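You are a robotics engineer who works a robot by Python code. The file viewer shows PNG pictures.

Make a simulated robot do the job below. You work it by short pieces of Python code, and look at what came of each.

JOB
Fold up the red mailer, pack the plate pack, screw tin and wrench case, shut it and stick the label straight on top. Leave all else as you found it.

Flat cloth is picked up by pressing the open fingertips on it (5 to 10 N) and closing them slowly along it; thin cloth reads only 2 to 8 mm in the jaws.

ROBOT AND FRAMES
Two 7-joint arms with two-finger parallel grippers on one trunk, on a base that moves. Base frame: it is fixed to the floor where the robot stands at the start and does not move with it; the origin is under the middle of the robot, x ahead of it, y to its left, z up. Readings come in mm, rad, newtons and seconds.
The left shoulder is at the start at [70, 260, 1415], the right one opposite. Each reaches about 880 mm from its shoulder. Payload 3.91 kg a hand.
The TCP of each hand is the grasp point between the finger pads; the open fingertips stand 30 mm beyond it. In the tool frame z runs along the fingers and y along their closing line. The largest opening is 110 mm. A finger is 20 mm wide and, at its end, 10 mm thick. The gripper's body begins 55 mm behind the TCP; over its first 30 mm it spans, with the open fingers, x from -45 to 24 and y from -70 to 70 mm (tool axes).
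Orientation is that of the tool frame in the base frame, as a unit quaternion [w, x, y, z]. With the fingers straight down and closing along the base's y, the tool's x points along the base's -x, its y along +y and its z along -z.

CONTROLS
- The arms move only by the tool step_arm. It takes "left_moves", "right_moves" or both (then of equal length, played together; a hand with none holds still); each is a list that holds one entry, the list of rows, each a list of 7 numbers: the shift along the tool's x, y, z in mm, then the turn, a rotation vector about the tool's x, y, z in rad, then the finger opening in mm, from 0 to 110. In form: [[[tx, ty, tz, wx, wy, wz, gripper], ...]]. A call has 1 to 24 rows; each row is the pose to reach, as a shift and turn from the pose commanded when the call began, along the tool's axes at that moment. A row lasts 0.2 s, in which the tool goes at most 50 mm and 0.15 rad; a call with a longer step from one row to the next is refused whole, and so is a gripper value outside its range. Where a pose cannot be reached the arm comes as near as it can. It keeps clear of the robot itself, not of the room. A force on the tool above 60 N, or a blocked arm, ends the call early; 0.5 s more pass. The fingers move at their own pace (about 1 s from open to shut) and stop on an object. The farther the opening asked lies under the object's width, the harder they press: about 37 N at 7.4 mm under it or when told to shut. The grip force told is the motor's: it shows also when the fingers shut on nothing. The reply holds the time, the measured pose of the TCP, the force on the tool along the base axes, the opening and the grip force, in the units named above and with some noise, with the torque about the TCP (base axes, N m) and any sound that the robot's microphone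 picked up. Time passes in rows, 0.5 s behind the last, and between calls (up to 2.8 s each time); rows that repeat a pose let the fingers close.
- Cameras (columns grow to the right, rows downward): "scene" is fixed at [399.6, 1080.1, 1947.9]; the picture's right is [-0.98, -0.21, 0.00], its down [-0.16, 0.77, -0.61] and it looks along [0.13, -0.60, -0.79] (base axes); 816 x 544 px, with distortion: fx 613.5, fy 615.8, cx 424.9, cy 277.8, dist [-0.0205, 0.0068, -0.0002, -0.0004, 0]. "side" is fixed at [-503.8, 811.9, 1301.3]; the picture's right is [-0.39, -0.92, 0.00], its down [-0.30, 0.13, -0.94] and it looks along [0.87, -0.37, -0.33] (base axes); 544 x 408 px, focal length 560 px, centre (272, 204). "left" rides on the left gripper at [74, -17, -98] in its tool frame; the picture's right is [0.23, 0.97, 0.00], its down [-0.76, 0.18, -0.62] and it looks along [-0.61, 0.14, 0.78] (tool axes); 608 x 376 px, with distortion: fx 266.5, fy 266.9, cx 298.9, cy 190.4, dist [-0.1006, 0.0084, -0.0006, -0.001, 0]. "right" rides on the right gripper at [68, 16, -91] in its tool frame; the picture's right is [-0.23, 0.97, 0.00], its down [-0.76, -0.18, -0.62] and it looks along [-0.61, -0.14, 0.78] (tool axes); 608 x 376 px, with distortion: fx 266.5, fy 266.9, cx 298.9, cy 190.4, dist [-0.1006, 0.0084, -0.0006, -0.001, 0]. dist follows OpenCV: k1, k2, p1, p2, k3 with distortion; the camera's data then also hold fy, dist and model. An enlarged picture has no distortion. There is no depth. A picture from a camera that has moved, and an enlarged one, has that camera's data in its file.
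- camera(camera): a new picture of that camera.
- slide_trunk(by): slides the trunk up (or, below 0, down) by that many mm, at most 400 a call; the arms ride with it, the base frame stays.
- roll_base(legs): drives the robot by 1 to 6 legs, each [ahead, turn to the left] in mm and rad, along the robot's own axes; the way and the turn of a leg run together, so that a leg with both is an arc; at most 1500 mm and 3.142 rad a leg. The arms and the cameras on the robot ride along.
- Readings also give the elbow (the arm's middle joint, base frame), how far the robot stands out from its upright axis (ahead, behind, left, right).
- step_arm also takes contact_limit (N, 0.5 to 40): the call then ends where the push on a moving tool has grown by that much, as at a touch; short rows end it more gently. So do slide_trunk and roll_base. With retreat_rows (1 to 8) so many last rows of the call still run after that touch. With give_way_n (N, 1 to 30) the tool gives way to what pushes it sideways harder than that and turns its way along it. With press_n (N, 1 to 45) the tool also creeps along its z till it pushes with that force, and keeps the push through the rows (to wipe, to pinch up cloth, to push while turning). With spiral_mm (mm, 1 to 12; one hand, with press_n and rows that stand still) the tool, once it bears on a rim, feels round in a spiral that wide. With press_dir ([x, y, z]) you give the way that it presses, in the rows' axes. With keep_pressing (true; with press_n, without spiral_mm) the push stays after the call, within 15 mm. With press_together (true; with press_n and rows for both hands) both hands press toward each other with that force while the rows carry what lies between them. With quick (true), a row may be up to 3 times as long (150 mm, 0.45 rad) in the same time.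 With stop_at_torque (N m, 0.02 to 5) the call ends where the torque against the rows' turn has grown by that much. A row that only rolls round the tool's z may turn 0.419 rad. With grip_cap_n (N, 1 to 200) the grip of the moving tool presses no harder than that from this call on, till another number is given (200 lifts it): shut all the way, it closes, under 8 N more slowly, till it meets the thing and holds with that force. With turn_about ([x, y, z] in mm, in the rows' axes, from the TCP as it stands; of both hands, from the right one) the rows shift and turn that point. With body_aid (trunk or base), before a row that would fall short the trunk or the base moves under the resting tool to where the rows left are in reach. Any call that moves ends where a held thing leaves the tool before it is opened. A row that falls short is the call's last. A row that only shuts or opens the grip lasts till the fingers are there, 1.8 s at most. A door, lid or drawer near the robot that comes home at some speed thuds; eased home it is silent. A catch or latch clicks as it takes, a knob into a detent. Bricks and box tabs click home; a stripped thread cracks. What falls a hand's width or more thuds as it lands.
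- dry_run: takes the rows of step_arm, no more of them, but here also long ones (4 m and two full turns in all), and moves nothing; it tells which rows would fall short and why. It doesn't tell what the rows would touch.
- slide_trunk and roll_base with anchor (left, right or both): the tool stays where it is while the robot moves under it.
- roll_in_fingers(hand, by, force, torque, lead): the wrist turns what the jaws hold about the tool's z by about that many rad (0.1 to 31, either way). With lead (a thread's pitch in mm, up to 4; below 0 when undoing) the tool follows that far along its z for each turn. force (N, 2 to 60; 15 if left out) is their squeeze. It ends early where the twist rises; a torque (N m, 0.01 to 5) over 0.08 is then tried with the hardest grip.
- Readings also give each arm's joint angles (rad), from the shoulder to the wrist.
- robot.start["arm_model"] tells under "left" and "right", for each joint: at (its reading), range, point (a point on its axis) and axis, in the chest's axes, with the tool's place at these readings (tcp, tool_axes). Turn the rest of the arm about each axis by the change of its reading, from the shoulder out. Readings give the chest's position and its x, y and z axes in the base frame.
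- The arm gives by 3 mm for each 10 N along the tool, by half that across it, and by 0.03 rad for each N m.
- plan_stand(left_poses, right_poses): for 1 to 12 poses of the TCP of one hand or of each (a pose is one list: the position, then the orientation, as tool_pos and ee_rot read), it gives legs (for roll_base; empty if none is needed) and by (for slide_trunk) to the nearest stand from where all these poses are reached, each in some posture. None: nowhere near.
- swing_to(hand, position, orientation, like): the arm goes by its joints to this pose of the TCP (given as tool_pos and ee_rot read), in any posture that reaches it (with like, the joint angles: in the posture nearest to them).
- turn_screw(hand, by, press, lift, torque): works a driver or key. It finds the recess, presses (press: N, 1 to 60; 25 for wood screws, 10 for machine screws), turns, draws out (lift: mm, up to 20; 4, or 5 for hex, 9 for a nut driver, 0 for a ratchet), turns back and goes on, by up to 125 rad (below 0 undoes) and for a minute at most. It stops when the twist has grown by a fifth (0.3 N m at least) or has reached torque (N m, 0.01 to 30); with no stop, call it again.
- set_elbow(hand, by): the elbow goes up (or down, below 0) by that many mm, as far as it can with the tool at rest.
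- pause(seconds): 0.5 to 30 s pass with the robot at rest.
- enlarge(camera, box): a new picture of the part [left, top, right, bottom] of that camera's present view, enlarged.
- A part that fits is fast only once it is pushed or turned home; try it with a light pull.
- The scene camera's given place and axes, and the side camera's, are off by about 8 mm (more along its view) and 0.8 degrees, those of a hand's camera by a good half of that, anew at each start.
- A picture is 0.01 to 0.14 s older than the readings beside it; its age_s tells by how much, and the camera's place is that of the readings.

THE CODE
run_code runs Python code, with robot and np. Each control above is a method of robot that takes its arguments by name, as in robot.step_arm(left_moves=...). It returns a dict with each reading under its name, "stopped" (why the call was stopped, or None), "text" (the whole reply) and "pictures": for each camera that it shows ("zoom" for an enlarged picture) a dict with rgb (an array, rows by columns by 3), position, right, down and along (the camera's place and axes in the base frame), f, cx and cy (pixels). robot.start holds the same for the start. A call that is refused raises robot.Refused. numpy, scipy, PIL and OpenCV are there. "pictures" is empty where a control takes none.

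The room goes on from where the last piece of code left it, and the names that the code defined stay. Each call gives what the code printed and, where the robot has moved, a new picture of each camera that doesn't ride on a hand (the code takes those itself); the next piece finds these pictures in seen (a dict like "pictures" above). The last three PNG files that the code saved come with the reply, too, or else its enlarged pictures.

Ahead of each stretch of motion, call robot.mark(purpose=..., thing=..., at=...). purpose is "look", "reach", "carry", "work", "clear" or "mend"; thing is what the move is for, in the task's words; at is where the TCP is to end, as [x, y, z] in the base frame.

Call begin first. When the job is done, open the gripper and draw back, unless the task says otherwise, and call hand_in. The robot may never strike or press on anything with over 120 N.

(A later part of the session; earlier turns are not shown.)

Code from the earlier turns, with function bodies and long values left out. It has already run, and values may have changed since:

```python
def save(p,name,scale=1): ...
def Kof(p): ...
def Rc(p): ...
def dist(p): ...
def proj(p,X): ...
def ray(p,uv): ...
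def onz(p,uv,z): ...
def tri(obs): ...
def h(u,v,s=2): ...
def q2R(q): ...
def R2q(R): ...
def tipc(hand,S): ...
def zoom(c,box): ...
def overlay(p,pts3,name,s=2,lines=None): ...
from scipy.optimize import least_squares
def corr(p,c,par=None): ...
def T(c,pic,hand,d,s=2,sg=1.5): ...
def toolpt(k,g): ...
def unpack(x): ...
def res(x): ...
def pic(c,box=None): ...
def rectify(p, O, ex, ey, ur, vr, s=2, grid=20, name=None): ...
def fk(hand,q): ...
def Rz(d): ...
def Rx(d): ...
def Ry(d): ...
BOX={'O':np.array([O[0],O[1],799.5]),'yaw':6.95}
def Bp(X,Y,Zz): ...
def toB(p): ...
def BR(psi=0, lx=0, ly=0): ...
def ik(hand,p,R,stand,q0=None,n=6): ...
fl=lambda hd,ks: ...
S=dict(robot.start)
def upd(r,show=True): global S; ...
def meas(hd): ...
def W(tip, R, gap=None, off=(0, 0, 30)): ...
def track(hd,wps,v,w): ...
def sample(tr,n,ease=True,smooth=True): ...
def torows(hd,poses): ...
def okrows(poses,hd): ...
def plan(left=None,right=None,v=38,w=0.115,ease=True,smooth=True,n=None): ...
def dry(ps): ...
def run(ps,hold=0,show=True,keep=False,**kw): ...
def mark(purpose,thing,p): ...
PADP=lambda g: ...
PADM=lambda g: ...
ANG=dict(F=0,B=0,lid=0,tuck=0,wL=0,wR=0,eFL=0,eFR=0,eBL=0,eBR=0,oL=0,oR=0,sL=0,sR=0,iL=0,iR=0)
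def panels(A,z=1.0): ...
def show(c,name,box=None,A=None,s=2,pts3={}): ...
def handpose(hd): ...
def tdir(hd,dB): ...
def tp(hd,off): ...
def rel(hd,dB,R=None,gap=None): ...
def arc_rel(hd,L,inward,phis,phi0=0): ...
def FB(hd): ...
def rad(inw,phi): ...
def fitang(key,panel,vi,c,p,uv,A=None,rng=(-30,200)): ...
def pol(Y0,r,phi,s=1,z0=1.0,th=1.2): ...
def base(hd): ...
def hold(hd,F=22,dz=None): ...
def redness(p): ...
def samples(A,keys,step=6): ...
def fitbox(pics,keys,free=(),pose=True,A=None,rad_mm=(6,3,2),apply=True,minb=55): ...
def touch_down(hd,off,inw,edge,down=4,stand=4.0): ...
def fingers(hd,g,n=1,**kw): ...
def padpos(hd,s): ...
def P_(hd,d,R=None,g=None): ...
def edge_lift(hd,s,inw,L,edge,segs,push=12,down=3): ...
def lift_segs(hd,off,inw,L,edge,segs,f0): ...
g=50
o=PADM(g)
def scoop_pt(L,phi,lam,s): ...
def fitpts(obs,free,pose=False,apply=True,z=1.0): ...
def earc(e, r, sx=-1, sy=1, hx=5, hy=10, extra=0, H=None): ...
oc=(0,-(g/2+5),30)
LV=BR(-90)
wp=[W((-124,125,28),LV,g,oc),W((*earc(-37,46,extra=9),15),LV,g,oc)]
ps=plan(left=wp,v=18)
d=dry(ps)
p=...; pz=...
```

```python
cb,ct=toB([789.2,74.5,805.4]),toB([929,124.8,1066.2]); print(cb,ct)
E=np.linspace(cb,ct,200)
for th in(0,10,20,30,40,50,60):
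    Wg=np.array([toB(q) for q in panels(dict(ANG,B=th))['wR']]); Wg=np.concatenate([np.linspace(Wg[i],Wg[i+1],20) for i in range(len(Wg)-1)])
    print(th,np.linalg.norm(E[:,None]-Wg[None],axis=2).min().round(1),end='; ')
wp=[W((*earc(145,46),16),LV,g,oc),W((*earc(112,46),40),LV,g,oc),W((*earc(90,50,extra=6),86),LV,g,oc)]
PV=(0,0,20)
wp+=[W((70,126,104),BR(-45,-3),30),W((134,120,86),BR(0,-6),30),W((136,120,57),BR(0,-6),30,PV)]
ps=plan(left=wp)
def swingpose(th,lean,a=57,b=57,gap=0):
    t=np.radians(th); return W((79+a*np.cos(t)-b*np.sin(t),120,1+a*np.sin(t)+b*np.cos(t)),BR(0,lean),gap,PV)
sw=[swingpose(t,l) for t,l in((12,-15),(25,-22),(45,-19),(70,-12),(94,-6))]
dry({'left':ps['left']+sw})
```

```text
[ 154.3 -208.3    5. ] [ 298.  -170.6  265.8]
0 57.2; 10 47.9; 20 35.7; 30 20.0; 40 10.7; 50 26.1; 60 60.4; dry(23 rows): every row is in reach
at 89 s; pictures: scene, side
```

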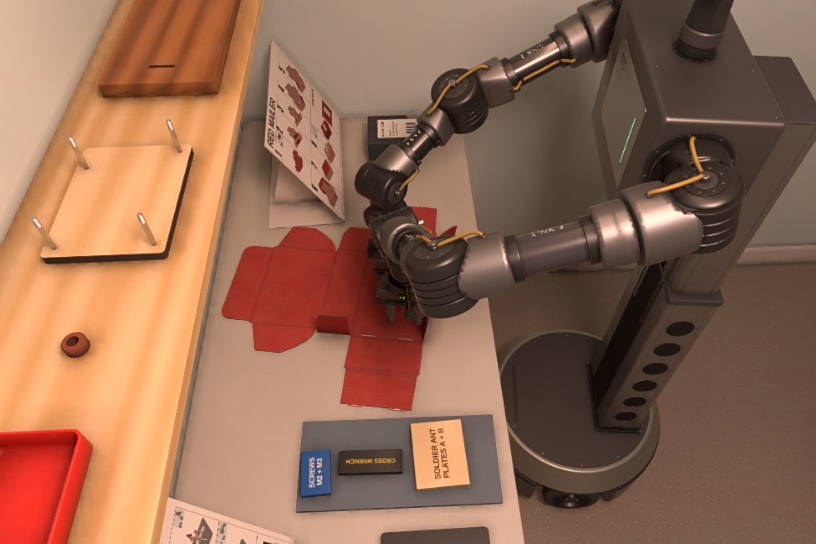

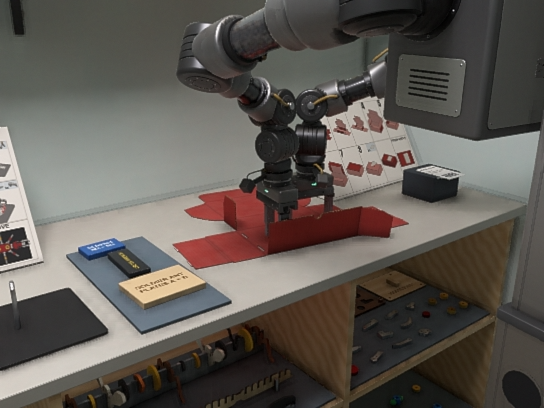

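```python
mark('reach','red mailer',ps['left'][-1][0])
r=run(ps,hold=1); print(tp('left',PV))
pz=show('side','c.png',[185,165,385,295]); p=show('left','b.png',A=ANG)
```

```text
t 93.7 stopped: None
  left B tcp [137.1 121.1  74.9] tip [140.1 121.1  45.1] F [0.5 0.6 0.7] gap 30.1 0.0 q [1.29, -0.12, -2.13, 0.26, -1.04, 0.36, 2.09]
  right B tcp [ 15.5 -41.6  31.3] tip [ 15.7 -41.7   1.3] F [-1.8 -3.4 34.4] gap 100.2 0.0 q [1.18, -0.19, -1.78, 0.69, -1.19, -0.14, 2.52]
  >> left joints allow a turn about the tool's z of: [5.585, -0.873] | stops so far: 1, the hardest at 85 N
[139.1 121.1  55. ]
at 94 s; pictures: scene, side, c.png, b.png
```

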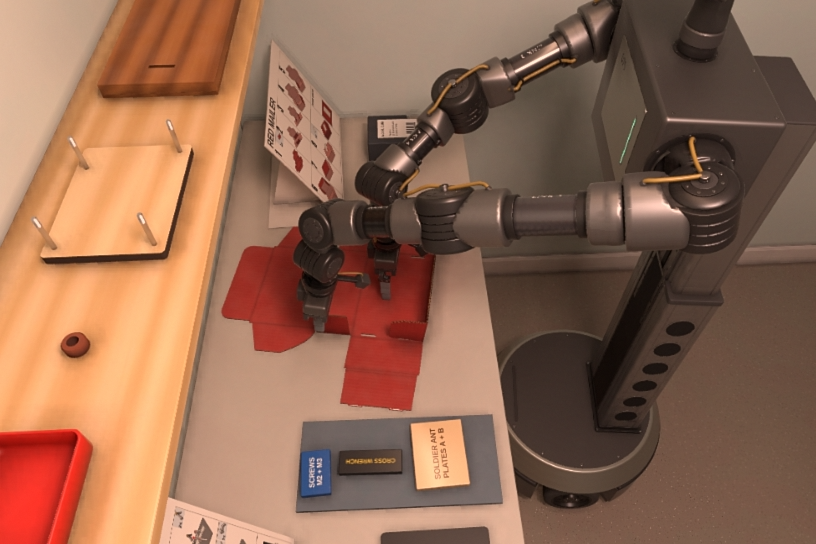

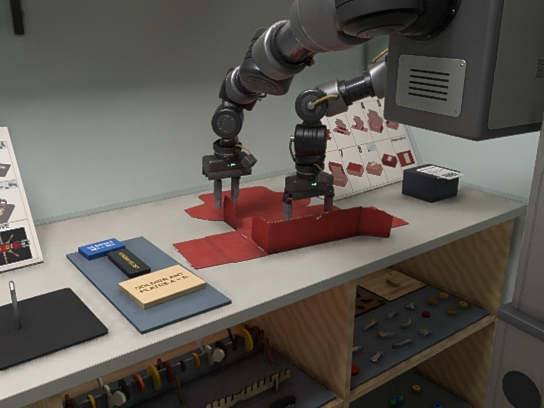

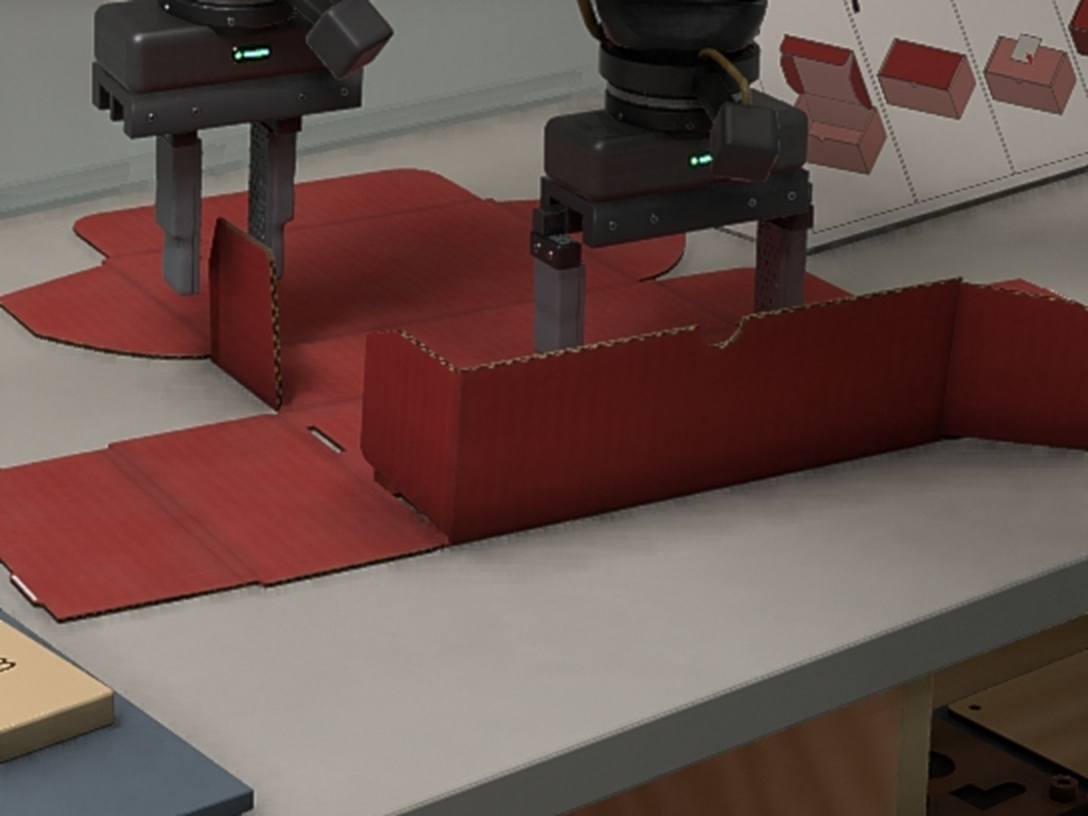

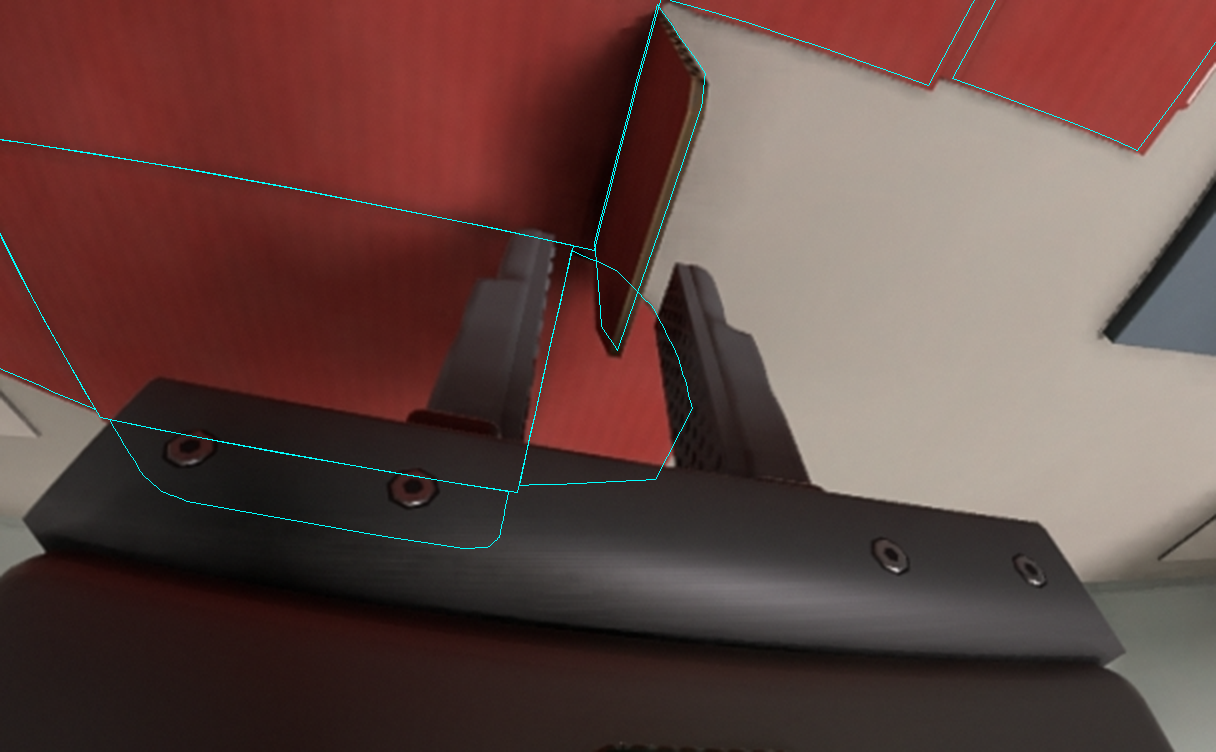

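```python
ANG.update(eFL=85)
fitpts([(pz,'F',2,h(460,370)),(pz,'F',1,h(961,280)),(pz,'eFL',3,h(368,334)),(pz,'eFL',2,h(361,455))],['F','eFL'])
ps=plan(left=[W((136.5,120.5,57),BR(0,-6),0,PV)],v=4)
mark('reach','red mailer',ps['left'][-1][0])
r=run(ps,show=False,keep=True,grip_cap_n=24); r=fingers('left',0); upd(r); print(tp('left',PV))
if 0.3<S['left_finger_gap']<4 or S['left_grasp_force']>10:
    ps=plan(left=[swingpose(t,l) for t,l in((12,-15),(25,-22),(45,-19))],v=9,w=0.07)
    mark('work','red mailer',ps['left'][-1][0])
    r=run(ps,keep=True); print(tp('left',PV))
pz=show('side','c.png',[165,125,385,290],A=dict(ANG,B=45)); p=show('left','b.png',A=dict(ANG,B=45))
```

```text
{'F': 83.5, 'eFL': 88.0}  res mm [-0.9 -0.2 -0.3 -1.4 -0.4 -0.7  0.1 -3.5]
t 95.3 stopped: None
  left B tcp [133.6 119.8  76.1] tip [136.9 119.8  46.3] F [ 0.  -0.6  0. ] gap 2.3 21.1 q [1.3, -0.05, -1.93, 0.36, -1.09, 0.16, 2.03]
  right B tcp [ 15.5 -41.6  31.3] tip [ 15.7 -41.7   1.3] F [-2.5 -4.1 36.2] gap 100.2 0.0 q [1.18, -0.19, -1.78, 0.69, -1.19, -0.14, 2.52]
  >> left joints allow a turn about the tool's z of: [5.585, -1.047] | stops so far: 1, the hardest at 85 N
[135.8 119.8  56.2]
t 97.4 stopped: None
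  left B tcp [ 75.  120.7  96. ] tip [ 85.3 121.   67.8] F [ 7.6  3.6 -5.7] gap 2.4 21.4 q [1.22, 0.36, -1.6, 1.33, -1.09, -0.55, 2.36]
  right B tcp [ 16.2 -41.4  32.2] tip [ 16.3 -41.4   2.2] F [-5.3 -2.5 37.2] gap 100.2 0.1 q [1.18, -0.19, -1.79, 0.68, -1.19, -0.14, 2.51]
  >> left joints allow a turn about the tool's z of: [5.76, -4.014] | stops so far: 1, the hardest at 85 N
[ 81.9 120.9  77.2]
at 97 s; pictures: scene, side, c.png, b.png
```

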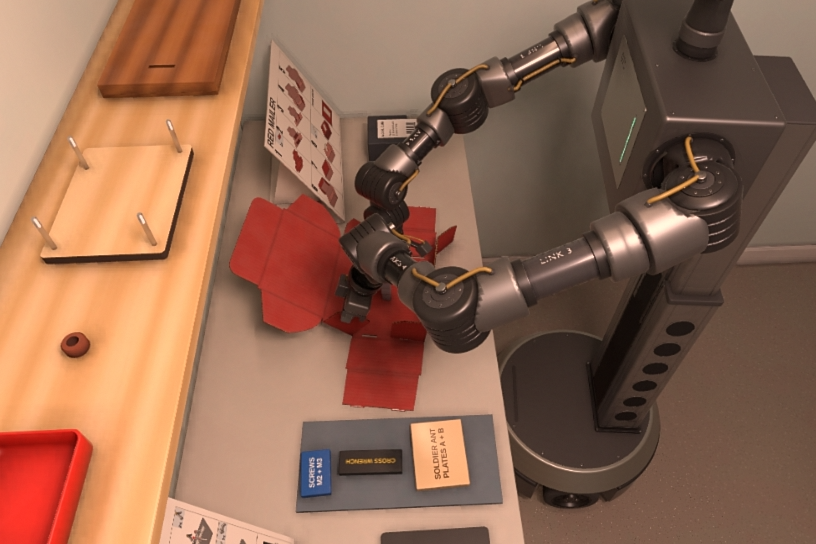

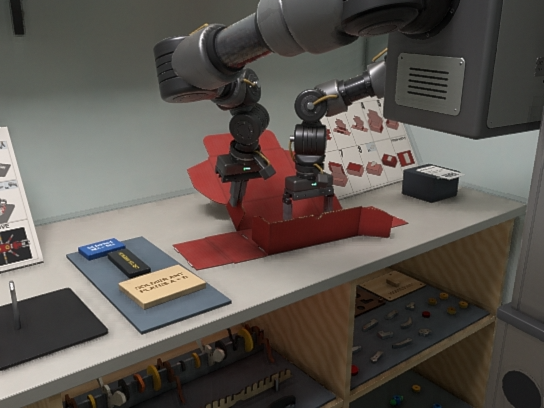

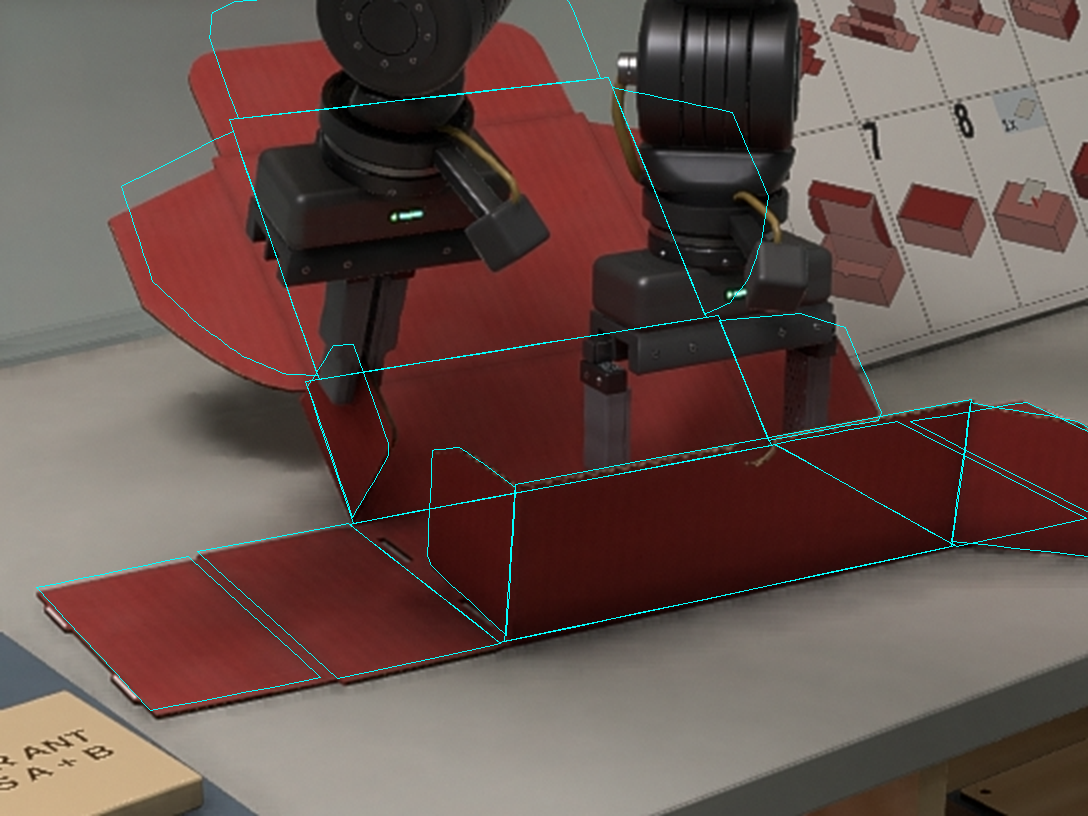

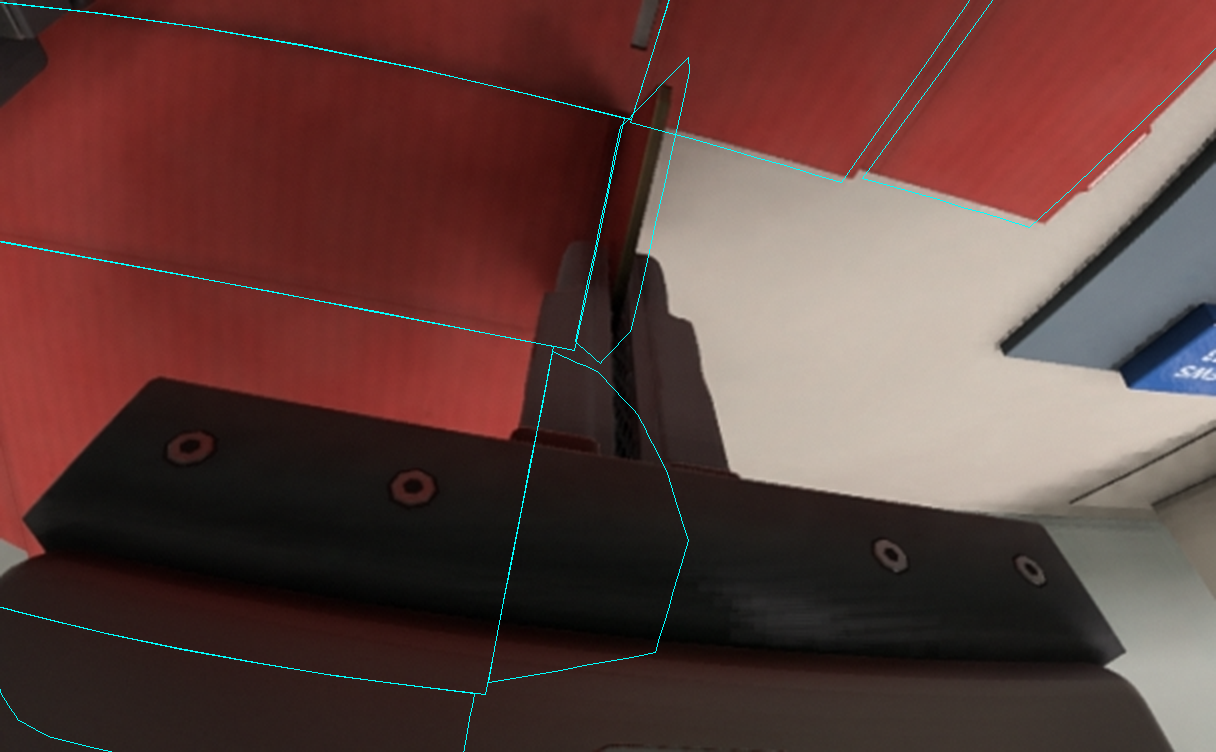

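```python
def pvpose(ang,lean,r=77):
    t=np.radians(ang); return W((79+r*np.cos(t),120.5,1+r*np.sin(t)),BR(0,lean),0,PV)
ps=plan(left=[pvpose(105,-16,78),pvpose(122,-12),pvpose(141,-7)],v=10,w=0.07)
mark('work','red mailer',ps['left'][-1][0])
r=run(ps,keep=True); print(tp('left',PV))
pz=show('side','c.png',[165,85,405,285],A=dict(ANG,B=88)); p=show('left','b.png',A=dict(ANG,B=88))
```

```text
t 99.3 stopped: None
  left B tcp [ 15.6 119.5  71.3] tip [ 20.  119.6  41.6] F [ 1.6  2.5 10.2] gap 2.3 21.8 q [1.17, 0.36, -1.57, 1.35, -1.24, -0.44, 2.43]
  right B tcp [ 16.  -41.4  32.2] tip [ 16.3 -41.3   2.2] F [-2.7 -2.6 36.4] gap 100.2 0.1 q [1.18, -0.2, -1.79, 0.67, -1.18, -0.13, 2.5]
  >> left joints allow a turn about the tool's z of: [5.934, -0.698] | stops so far: 1, the hardest at 85 N
[ 18.6 119.6  51.5]
at 99 s; pictures: scene, side, c.png, b.png
```

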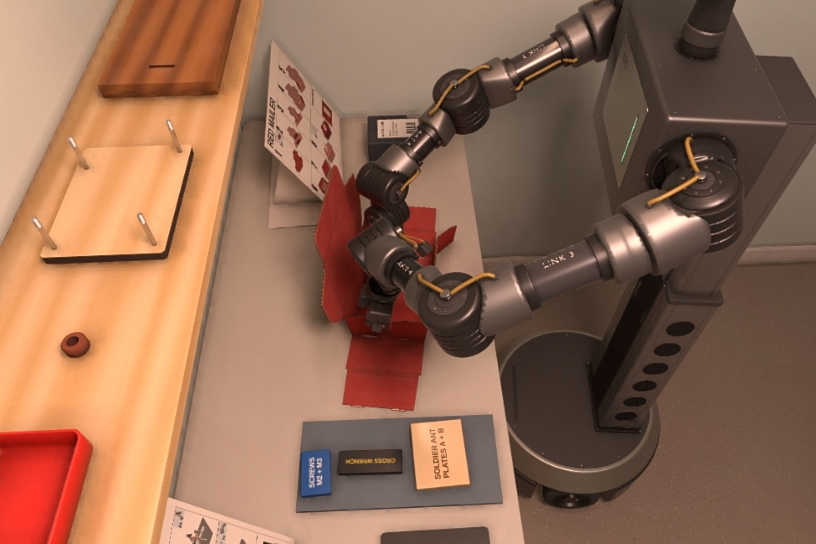

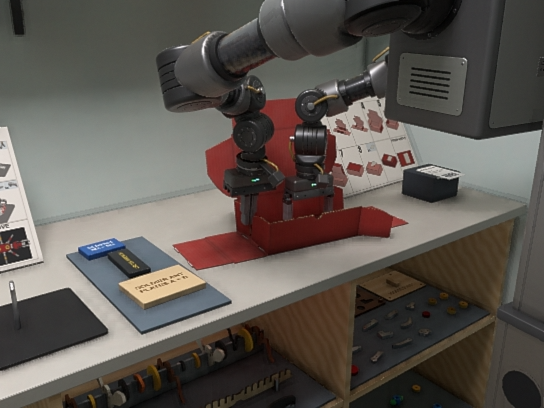

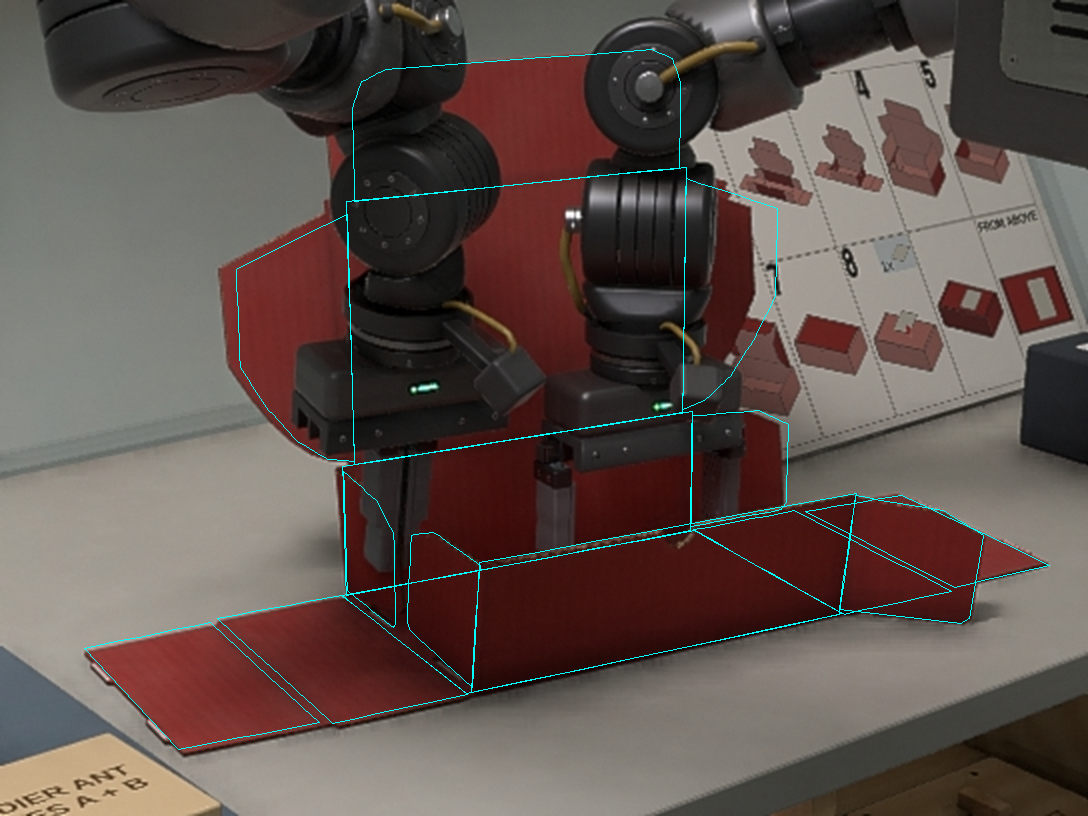

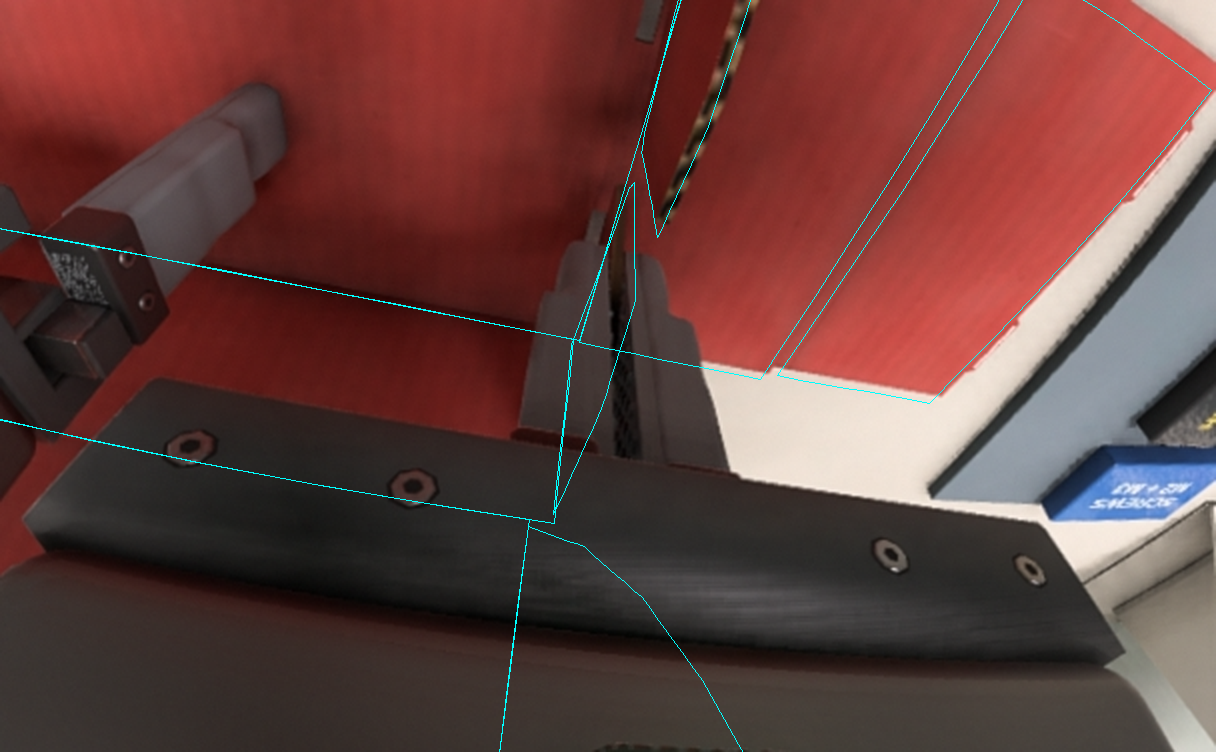

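```python
ps=plan(left=[pvpose(150,-6,77),W((15,120,30),BR(0,-5),0,PV),W((18,120,13),BR(0,-4),0,PV)],v=6,w=0.07,ease=False)
mark('work','red mailer',ps['left'][-1][0])
r=run(ps,keep=True,grip_cap_n=9); print(tp('left',(0,0,30)))
pz=show('side','c.png',[165,85,405,285],A=dict(ANG,B=91)); p=show('left','b.png',A=dict(ANG,B=91))
```

```text
t 101.2 stopped: None
  left B tcp [ 13.9 120.4  34.7] tip [ 16.3 120.5   4.8] F [-6.7  2.9 10.1] gap 3.0 9.6 q [1.13, 0.31, -1.59, 1.18, -1.2, -0.38, 2.33]
  right B tcp [ 16.1 -41.4  32.2] tip [ 16.4 -41.3   2.2] F [-1.6 -3.2 34.8] gap 100.2 0.0 q [1.18, -0.2, -1.79, 0.67, -1.18, -0.13, 2.5]
  >> left joints allow a turn about the tool's z of: [5.76, -0.873] | stops so far: 1, the hardest at 85 N
[ 16.3 120.5   4.8]
at 101 s; pictures: scene, side, c.png, b.png
```

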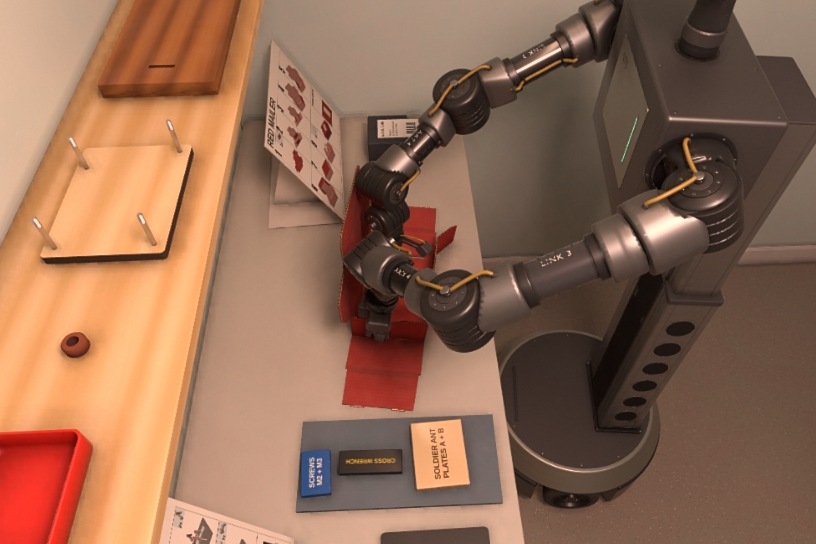

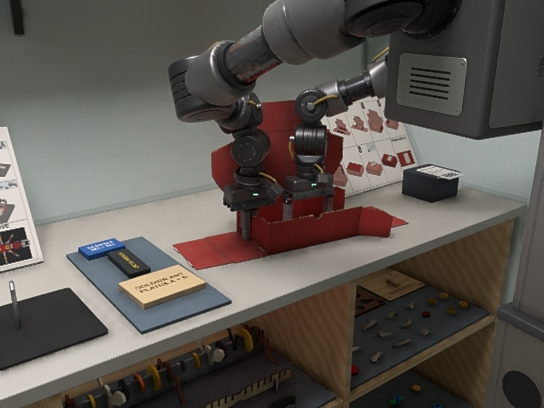

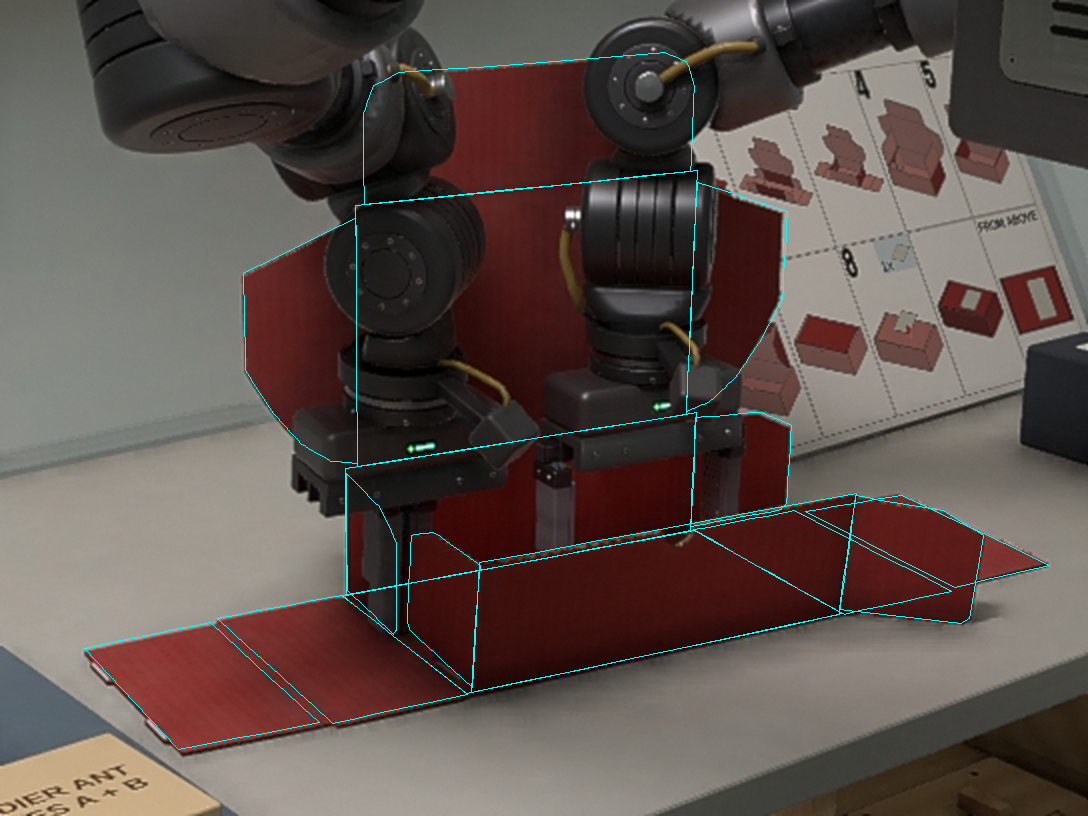

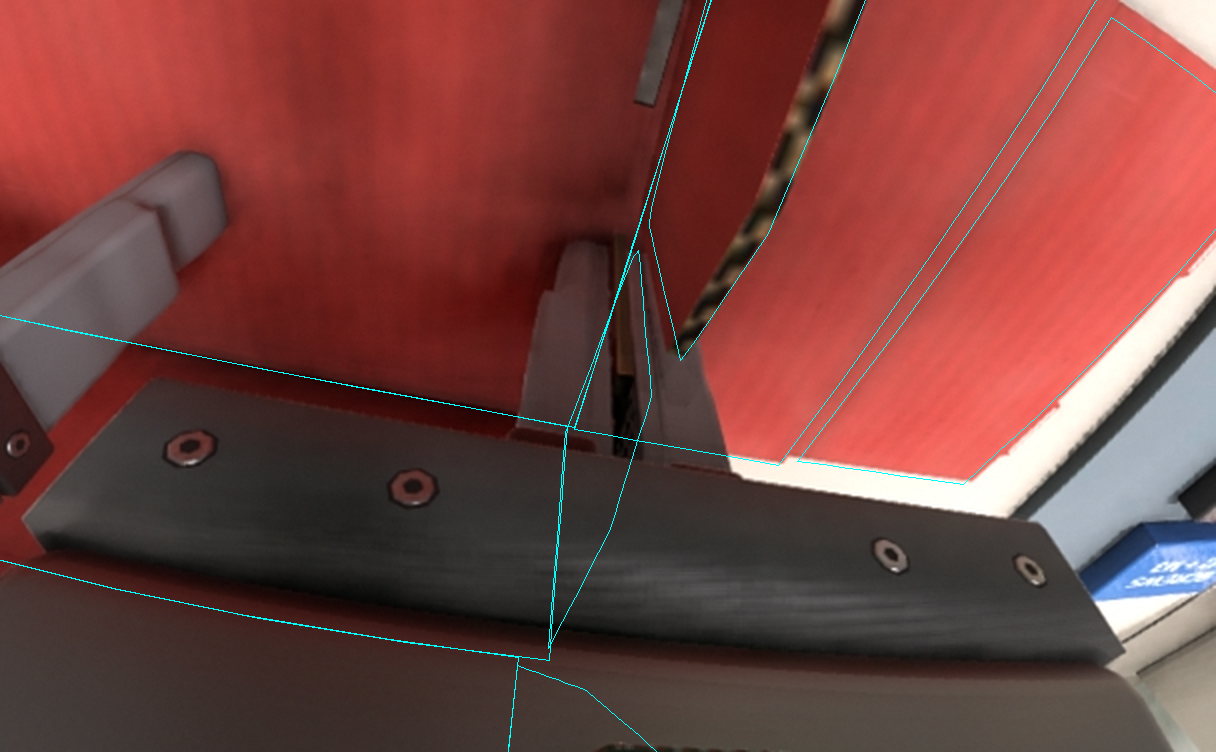

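```python
ps=plan(left=[rel('left',(-1,-0.3,-4))],v=3,ease=False)
mark('work','red mailer',ps['left'][-1][0])
r=run(ps,hold=3,press_n=30,press_dir=tdir('left',(0,0,-1)),keep_pressing=True,show=False)
b=base('left'); r=run({'left':[(b[0],b[1],0)]*3},grip_cap_n=200,press_n=35,press_dir=tdir('left',(0,0,-1)),keep_pressing=True)
ANG.update(B=91,eBL=90)
def BRp(e,r_,z,lx,ly,extra=0): return W((*earc(e,r_,1,-1,10,11,extra),z),BR(0,lx,ly),0)
wp=[W((15,-45,30),BR(),100),W((14,-100,62),BR(0,0,-8),0),W((20,-190,52),BR(0,0,-35),0),W((60,-216,36),BR(0,0,-50),0),W((98,-212,32),BR(0,0,-50),0),W((99,-176,30),BR(0,0,-50),0),
    BRp(10,52,30,0,-50),BRp(35,52,30,0,-46),BRp(62,52,29,-4,-38),BRp(92,52,28,-11,-25),BRp(125,52,27,-18,-10),BRp(150,50,26,-23,-2),BRp(163,50,26,-24,0)]
psR=plan(right=wp,v=30); dry(psR)
```

```text
t 103.2 stopped: None
  left B tcp [ 14.8 119.6  33.9] tip [ 17.2 119.6   4. ] F [-6.2  7.4 35.4] gap 2.6 37.0 q [1.12, 0.3, -1.59, 1.16, -1.19, -0.38, 2.31]
  right B tcp [ 15.9 -41.4  32.3] tip [ 16.4 -41.3   2.3] F [ 4.1 -1.1 34.3] gap 100.2 0.0 q [1.18, -0.2, -1.8, 0.66, -1.18, -0.14, 2.5]
  >> left joints allow a turn about the tool's z of: [5.76, -4.014] | stops so far: 1, the hardest at 85 N
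dry(22 rows): every row is in reach
at 103 s; pictures: scene, side
```

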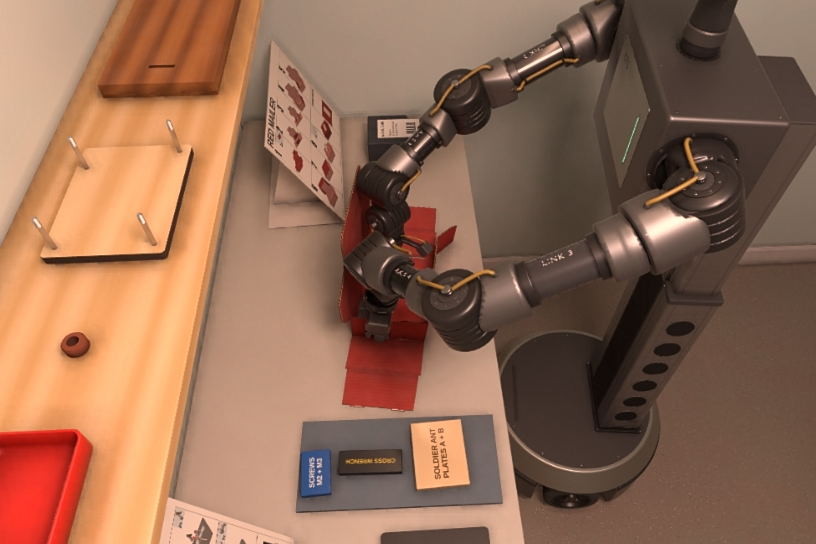

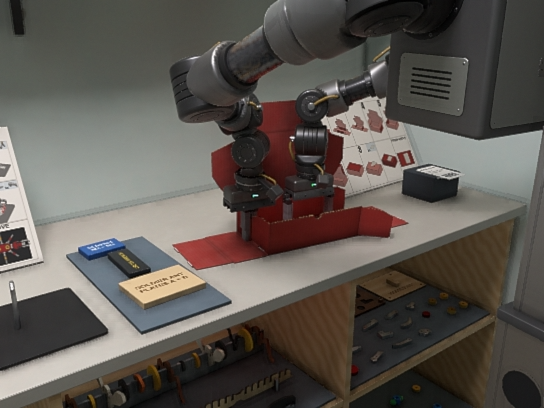

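```python
from matplotlib.path import Path as MPath
def cloud(A=None,keys=None,step=4):
    P=panels(A or ANG); out={}
    for k,L in P.items():
        if keys and k not in keys: continue
        e1=(L[1]-L[0])/np.linalg.norm(L[1]-L[0]); n=np.linalg.svd(L-L.mean(0))[2][2]; e2=np.cross(n,e1)
        q=np.c_[(L-L[0])@e1,(L-L[0])@e2]
        U,V=np.meshgrid(np.arange(q[:,0].min(),q[:,0].max(),step),np.arange(q[:,1].min(),q[:,1].max(),step)); uv=np.c_[U.ravel(),V.ravel()]
        uv=uv[MPath(q).contains_points(uv)]
        out[k]=np.concatenate([L[0]+uv[:,:1]*e1+uv[:,1:]*e2]+[np.linspace(L[i],L[i+1],int(np.linalg.norm(L[i+1]-L[i])/2)+2) for i in range(len(L)-1)])
    return out
def handboxes(hd,g):
    cy=-17 if hd=='left' else 16; cx=78 if hd=='left' else 76; cz=-104 if hd=='left' else -98
    B={'body':[(-24,24,-56,56,-105,-55),(-46,-24,-27,27,-112,-66)],'wrist':[(-42,42,-30,30,-150,-105),(-30,30,-42,42,-150,-105),(-48,48,-36,36,-235,-150),(-36,36,-48,48,-235,-150)],
       'cam':[(cx-22,cx+26,cy-22,cy+22,cz-26,cz+20),(35,cx,cy-12,cy+12,-145,-105)],'fing':[]}
    for s in(1,-1):
        for(x,t,z0,z1) in((10,10,0,30),(10,15,-42,0),(13,19,-72,-42)):
            a,b=sorted((s*g/2,s*(g/2+t))); B['fing'].append((-x,x,a,b,z0,z1))
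    return B
def boxdist(Q,b):
    lo=np.array(b[0::2]);hi=np.array(b[1::2]); d=np.maximum(lo-Q,Q-hi)
    return np.linalg.norm(np.maximum(d,0),axis=1)+np.minimum(d.max(1),0)
def clear(hd,poses,A=None,lim=10,extra=None,skip=()):
    res={}; Cl=None
    for i,(p,R,g) in enumerate(poses):
        if callable(A): Cl=cloud(A(i),step=6)
        elif Cl is None: Cl=cloud(A)
        if extra: Cl.update(extra)
        for part,bs in handboxes(hd,g).items():
            cz=min((p+R@np.array([x,y,z]))[2] for b in bs for x in b[:2] for y in b[2:4] for z in b[4:])-BOX['O'][2]
            if cz<res.get((part,'bench'),(lim,0))[0]: res[part,'bench']=(cz,i)
            for k,Q in Cl.items():
                if (part,k) in skip: continue
                Qt=(Q-p)@R; d=min(boxdist(Qt,b).min() for b in bs)
                if d<res.get((part,k),(lim,0))[0]: res[part,k]=(d,i)
    print(hd,'near:',', '.join('%s-%s %.0f@%d'%(*k,*v) for k,v in sorted(res.items(),key=lambda t:t[1])) or 'nothing')
c0,c1,c2=np.array([789.2,74.5,805.4]),np.array([929,124.8,1066.2]),np.array([1052.8,-268.8,1065.8])
CARD={'card':np.array([c0+(c1-c0)*a+(c2-c1)*b for a in np.linspace(0,1,30) for b in np.linspace(0,1,40)])}
clear('right',psR['right'],extra=CARD,lim=15)
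ps=plan(right=wp[:6],v=32); clear('right',ps['right'],extra=CARD,lim=15)
```

```text
Traceback (most recent call last):
  File "code57", line 1, in <module>
    from matplotlib.path import Path as MPath
ModuleNotFoundError: No module named 'matplotlib'
at 103 s; pictures: none, as the robot has not moved
```

```python
def cloud(A=None,keys=None,step=4):
    P=panels(A or ANG); out={}
    for k,L in P.items():
        if keys and k not in keys: continue
        e1=(L[1]-L[0])/np.linalg.norm(L[1]-L[0]); n=np.linalg.svd(L-L.mean(0))[2][2]; e2=np.cross(n,e1)
        q=np.c_[(L-L[0])@e1,(L-L[0])@e2]
        U,V=np.meshgrid(np.arange(q[:,0].min(),q[:,0].max(),step),np.arange(q[:,1].min(),q[:,1].max(),step)); uv=np.c_[U.ravel(),V.ravel()]
        dq=np.diff(q,axis=0); cr=dq[None,:,0]*(uv[:,None,1]-q[None,:-1,1])-dq[None,:,1]*(uv[:,None,0]-q[None,:-1,0])
        uv=uv[(cr>=-1e-6).all(1)|(cr<=1e-6).all(1)]
        out[k]=np.concatenate([L[0]+uv[:,:1]*e1+uv[:,1:]*e2]+[np.linspace(L[i],L[i+1],int(np.linalg.norm(L[i+1]-L[i])/2)+2) for i in range(len(L)-1)])
    return out
def handboxes(hd,g):
    cy=-17 if hd=='left' else 16; cx=78 if hd=='left' else 76; cz=-104 if hd=='left' else -98
    B={'body':[(-24,24,-56,56,-105,-55),(-46,-24,-27,27,-112,-66)],'wrist':[(-42,42,-30,30,-150,-105),(-30,30,-42,42,-150,-105),(-48,48,-36,36,-235,-150),(-36,36,-48,48,-235,-150)],
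       'cam':[(cx-22,cx+26,cy-22,cy+22,cz-26,cz+20),(35,cx,cy-12,cy+12,-145,-105)],'fing':[]}
    for s in(1,-1):
        for(x,t,z0,z1) in((10,10,0,30),(10,15,-42,0),(13,19,-72,-42)):
            a,b=sorted((s*g/2,s*(g/2+t))); B['fing'].append((-x,x,a,b,z0,z1))
    return B
def boxdist(Q,b):
    lo=np.array(b[0::2]);hi=np.array(b[1::2]); d=np.maximum(lo-Q,Q-hi)
    return np.linalg.norm(np.maximum(d,0),axis=1)+np.minimum(d.max(1),0)
def clear(hd,poses,A=None,lim=10,extra=None,skip=()):
    res={}; Cl=None
    for i,(p,R,g) in enumerate(poses):
        if callable(A): Cl=cloud(A(i),step=6)
        elif Cl is None: Cl=cloud(A)
        if extra: Cl.update(extra)
        for part,bs in handboxes(hd,g).items():
            cz=min((p+R@np.array([x,y,z]))[2] for b in bs for x in b[:2] for y in b[2:4] for z in b[4:])-BOX['O'][2]
            if cz<res.get((part,'bench'),(lim,0))[0]: res[part,'bench']=(cz,i)
            for k,Q in Cl.items():
                if (part,k) in skip: continue
                Qt=(Q-p)@R; d=min(boxdist(Qt,b).min() for b in bs)
                if d<res.get((part,k),(lim,0))[0]: res[part,k]=(d,i)
    print(hd,'near:',', '.join('%s-%s %.0f@%d'%(*k,*v) for k,v in sorted(res.items(),key=lambda t:t[1])) or 'nothing')
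c0,c1,c2=np.array([789.2,74.5,805.4]),np.array([929,124.8,1066.2]),np.array([1052.8,-268.8,1065.8])
CARD={'card':np.array([c0+(c1-c0)*a+(c2-c1)*b for a in np.linspace(0,1,30) for b in np.linspace(0,1,40)])}
clear('right',psR['right'],extra=CARD,lim=15)
ps=plan(right=wp[:6],v=32); clear('right',ps['right'],extra=CARD,lim=15); print(len(ps['right']))
```

```text
right near: fing-eBR -6@12, cam-F 5@21, wrist-tuck 11@1, body-wR 11@13, fing-bot 11@0, wrist-lid 12@1, fing-bench 12@0
right near: fing-eBR 10@11, wrist-tuck 11@1, wrist-lid 12@1, wrist-wR 14@2, fing-bot 14@0
12
at 103 s; pictures: none, as the robot has not moved
```

```python
mark('reach','red mailer',ps['right'][-1][0])
r=run(ps); print(tp('right',(0,0,30)))
pz=show('side','c.png',[165,85,425,285],A=ANG); p=show('right','b.png',A=ANG)
```

```text
t 106.3 stopped: None
  left B tcp [ 15.  119.4  33.9] tip [ 17.4 119.5   4. ] F [-11.4   8.   36.6] gap 2.0 37.4 q [1.12, 0.31, -1.59, 1.18, -1.2, -0.39, 2.32]
  right B tcp [  97.  -200.8   43.1] tip [  97.1 -177.9   23.8] F [-0.2  0.1  1. ] gap 0.0 20.4 q [1.05, 0.34, -1.58, 0.64, -0.74, 0.68, 2.01]
  >> right joints allow a turn about the tool's z of: [1.222, -6.109] | stops so far: 1, the hardest at 85 N
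[  97.1 -177.9   23.8]
at 106 s; pictures: scene, side, c.png, b.png
```

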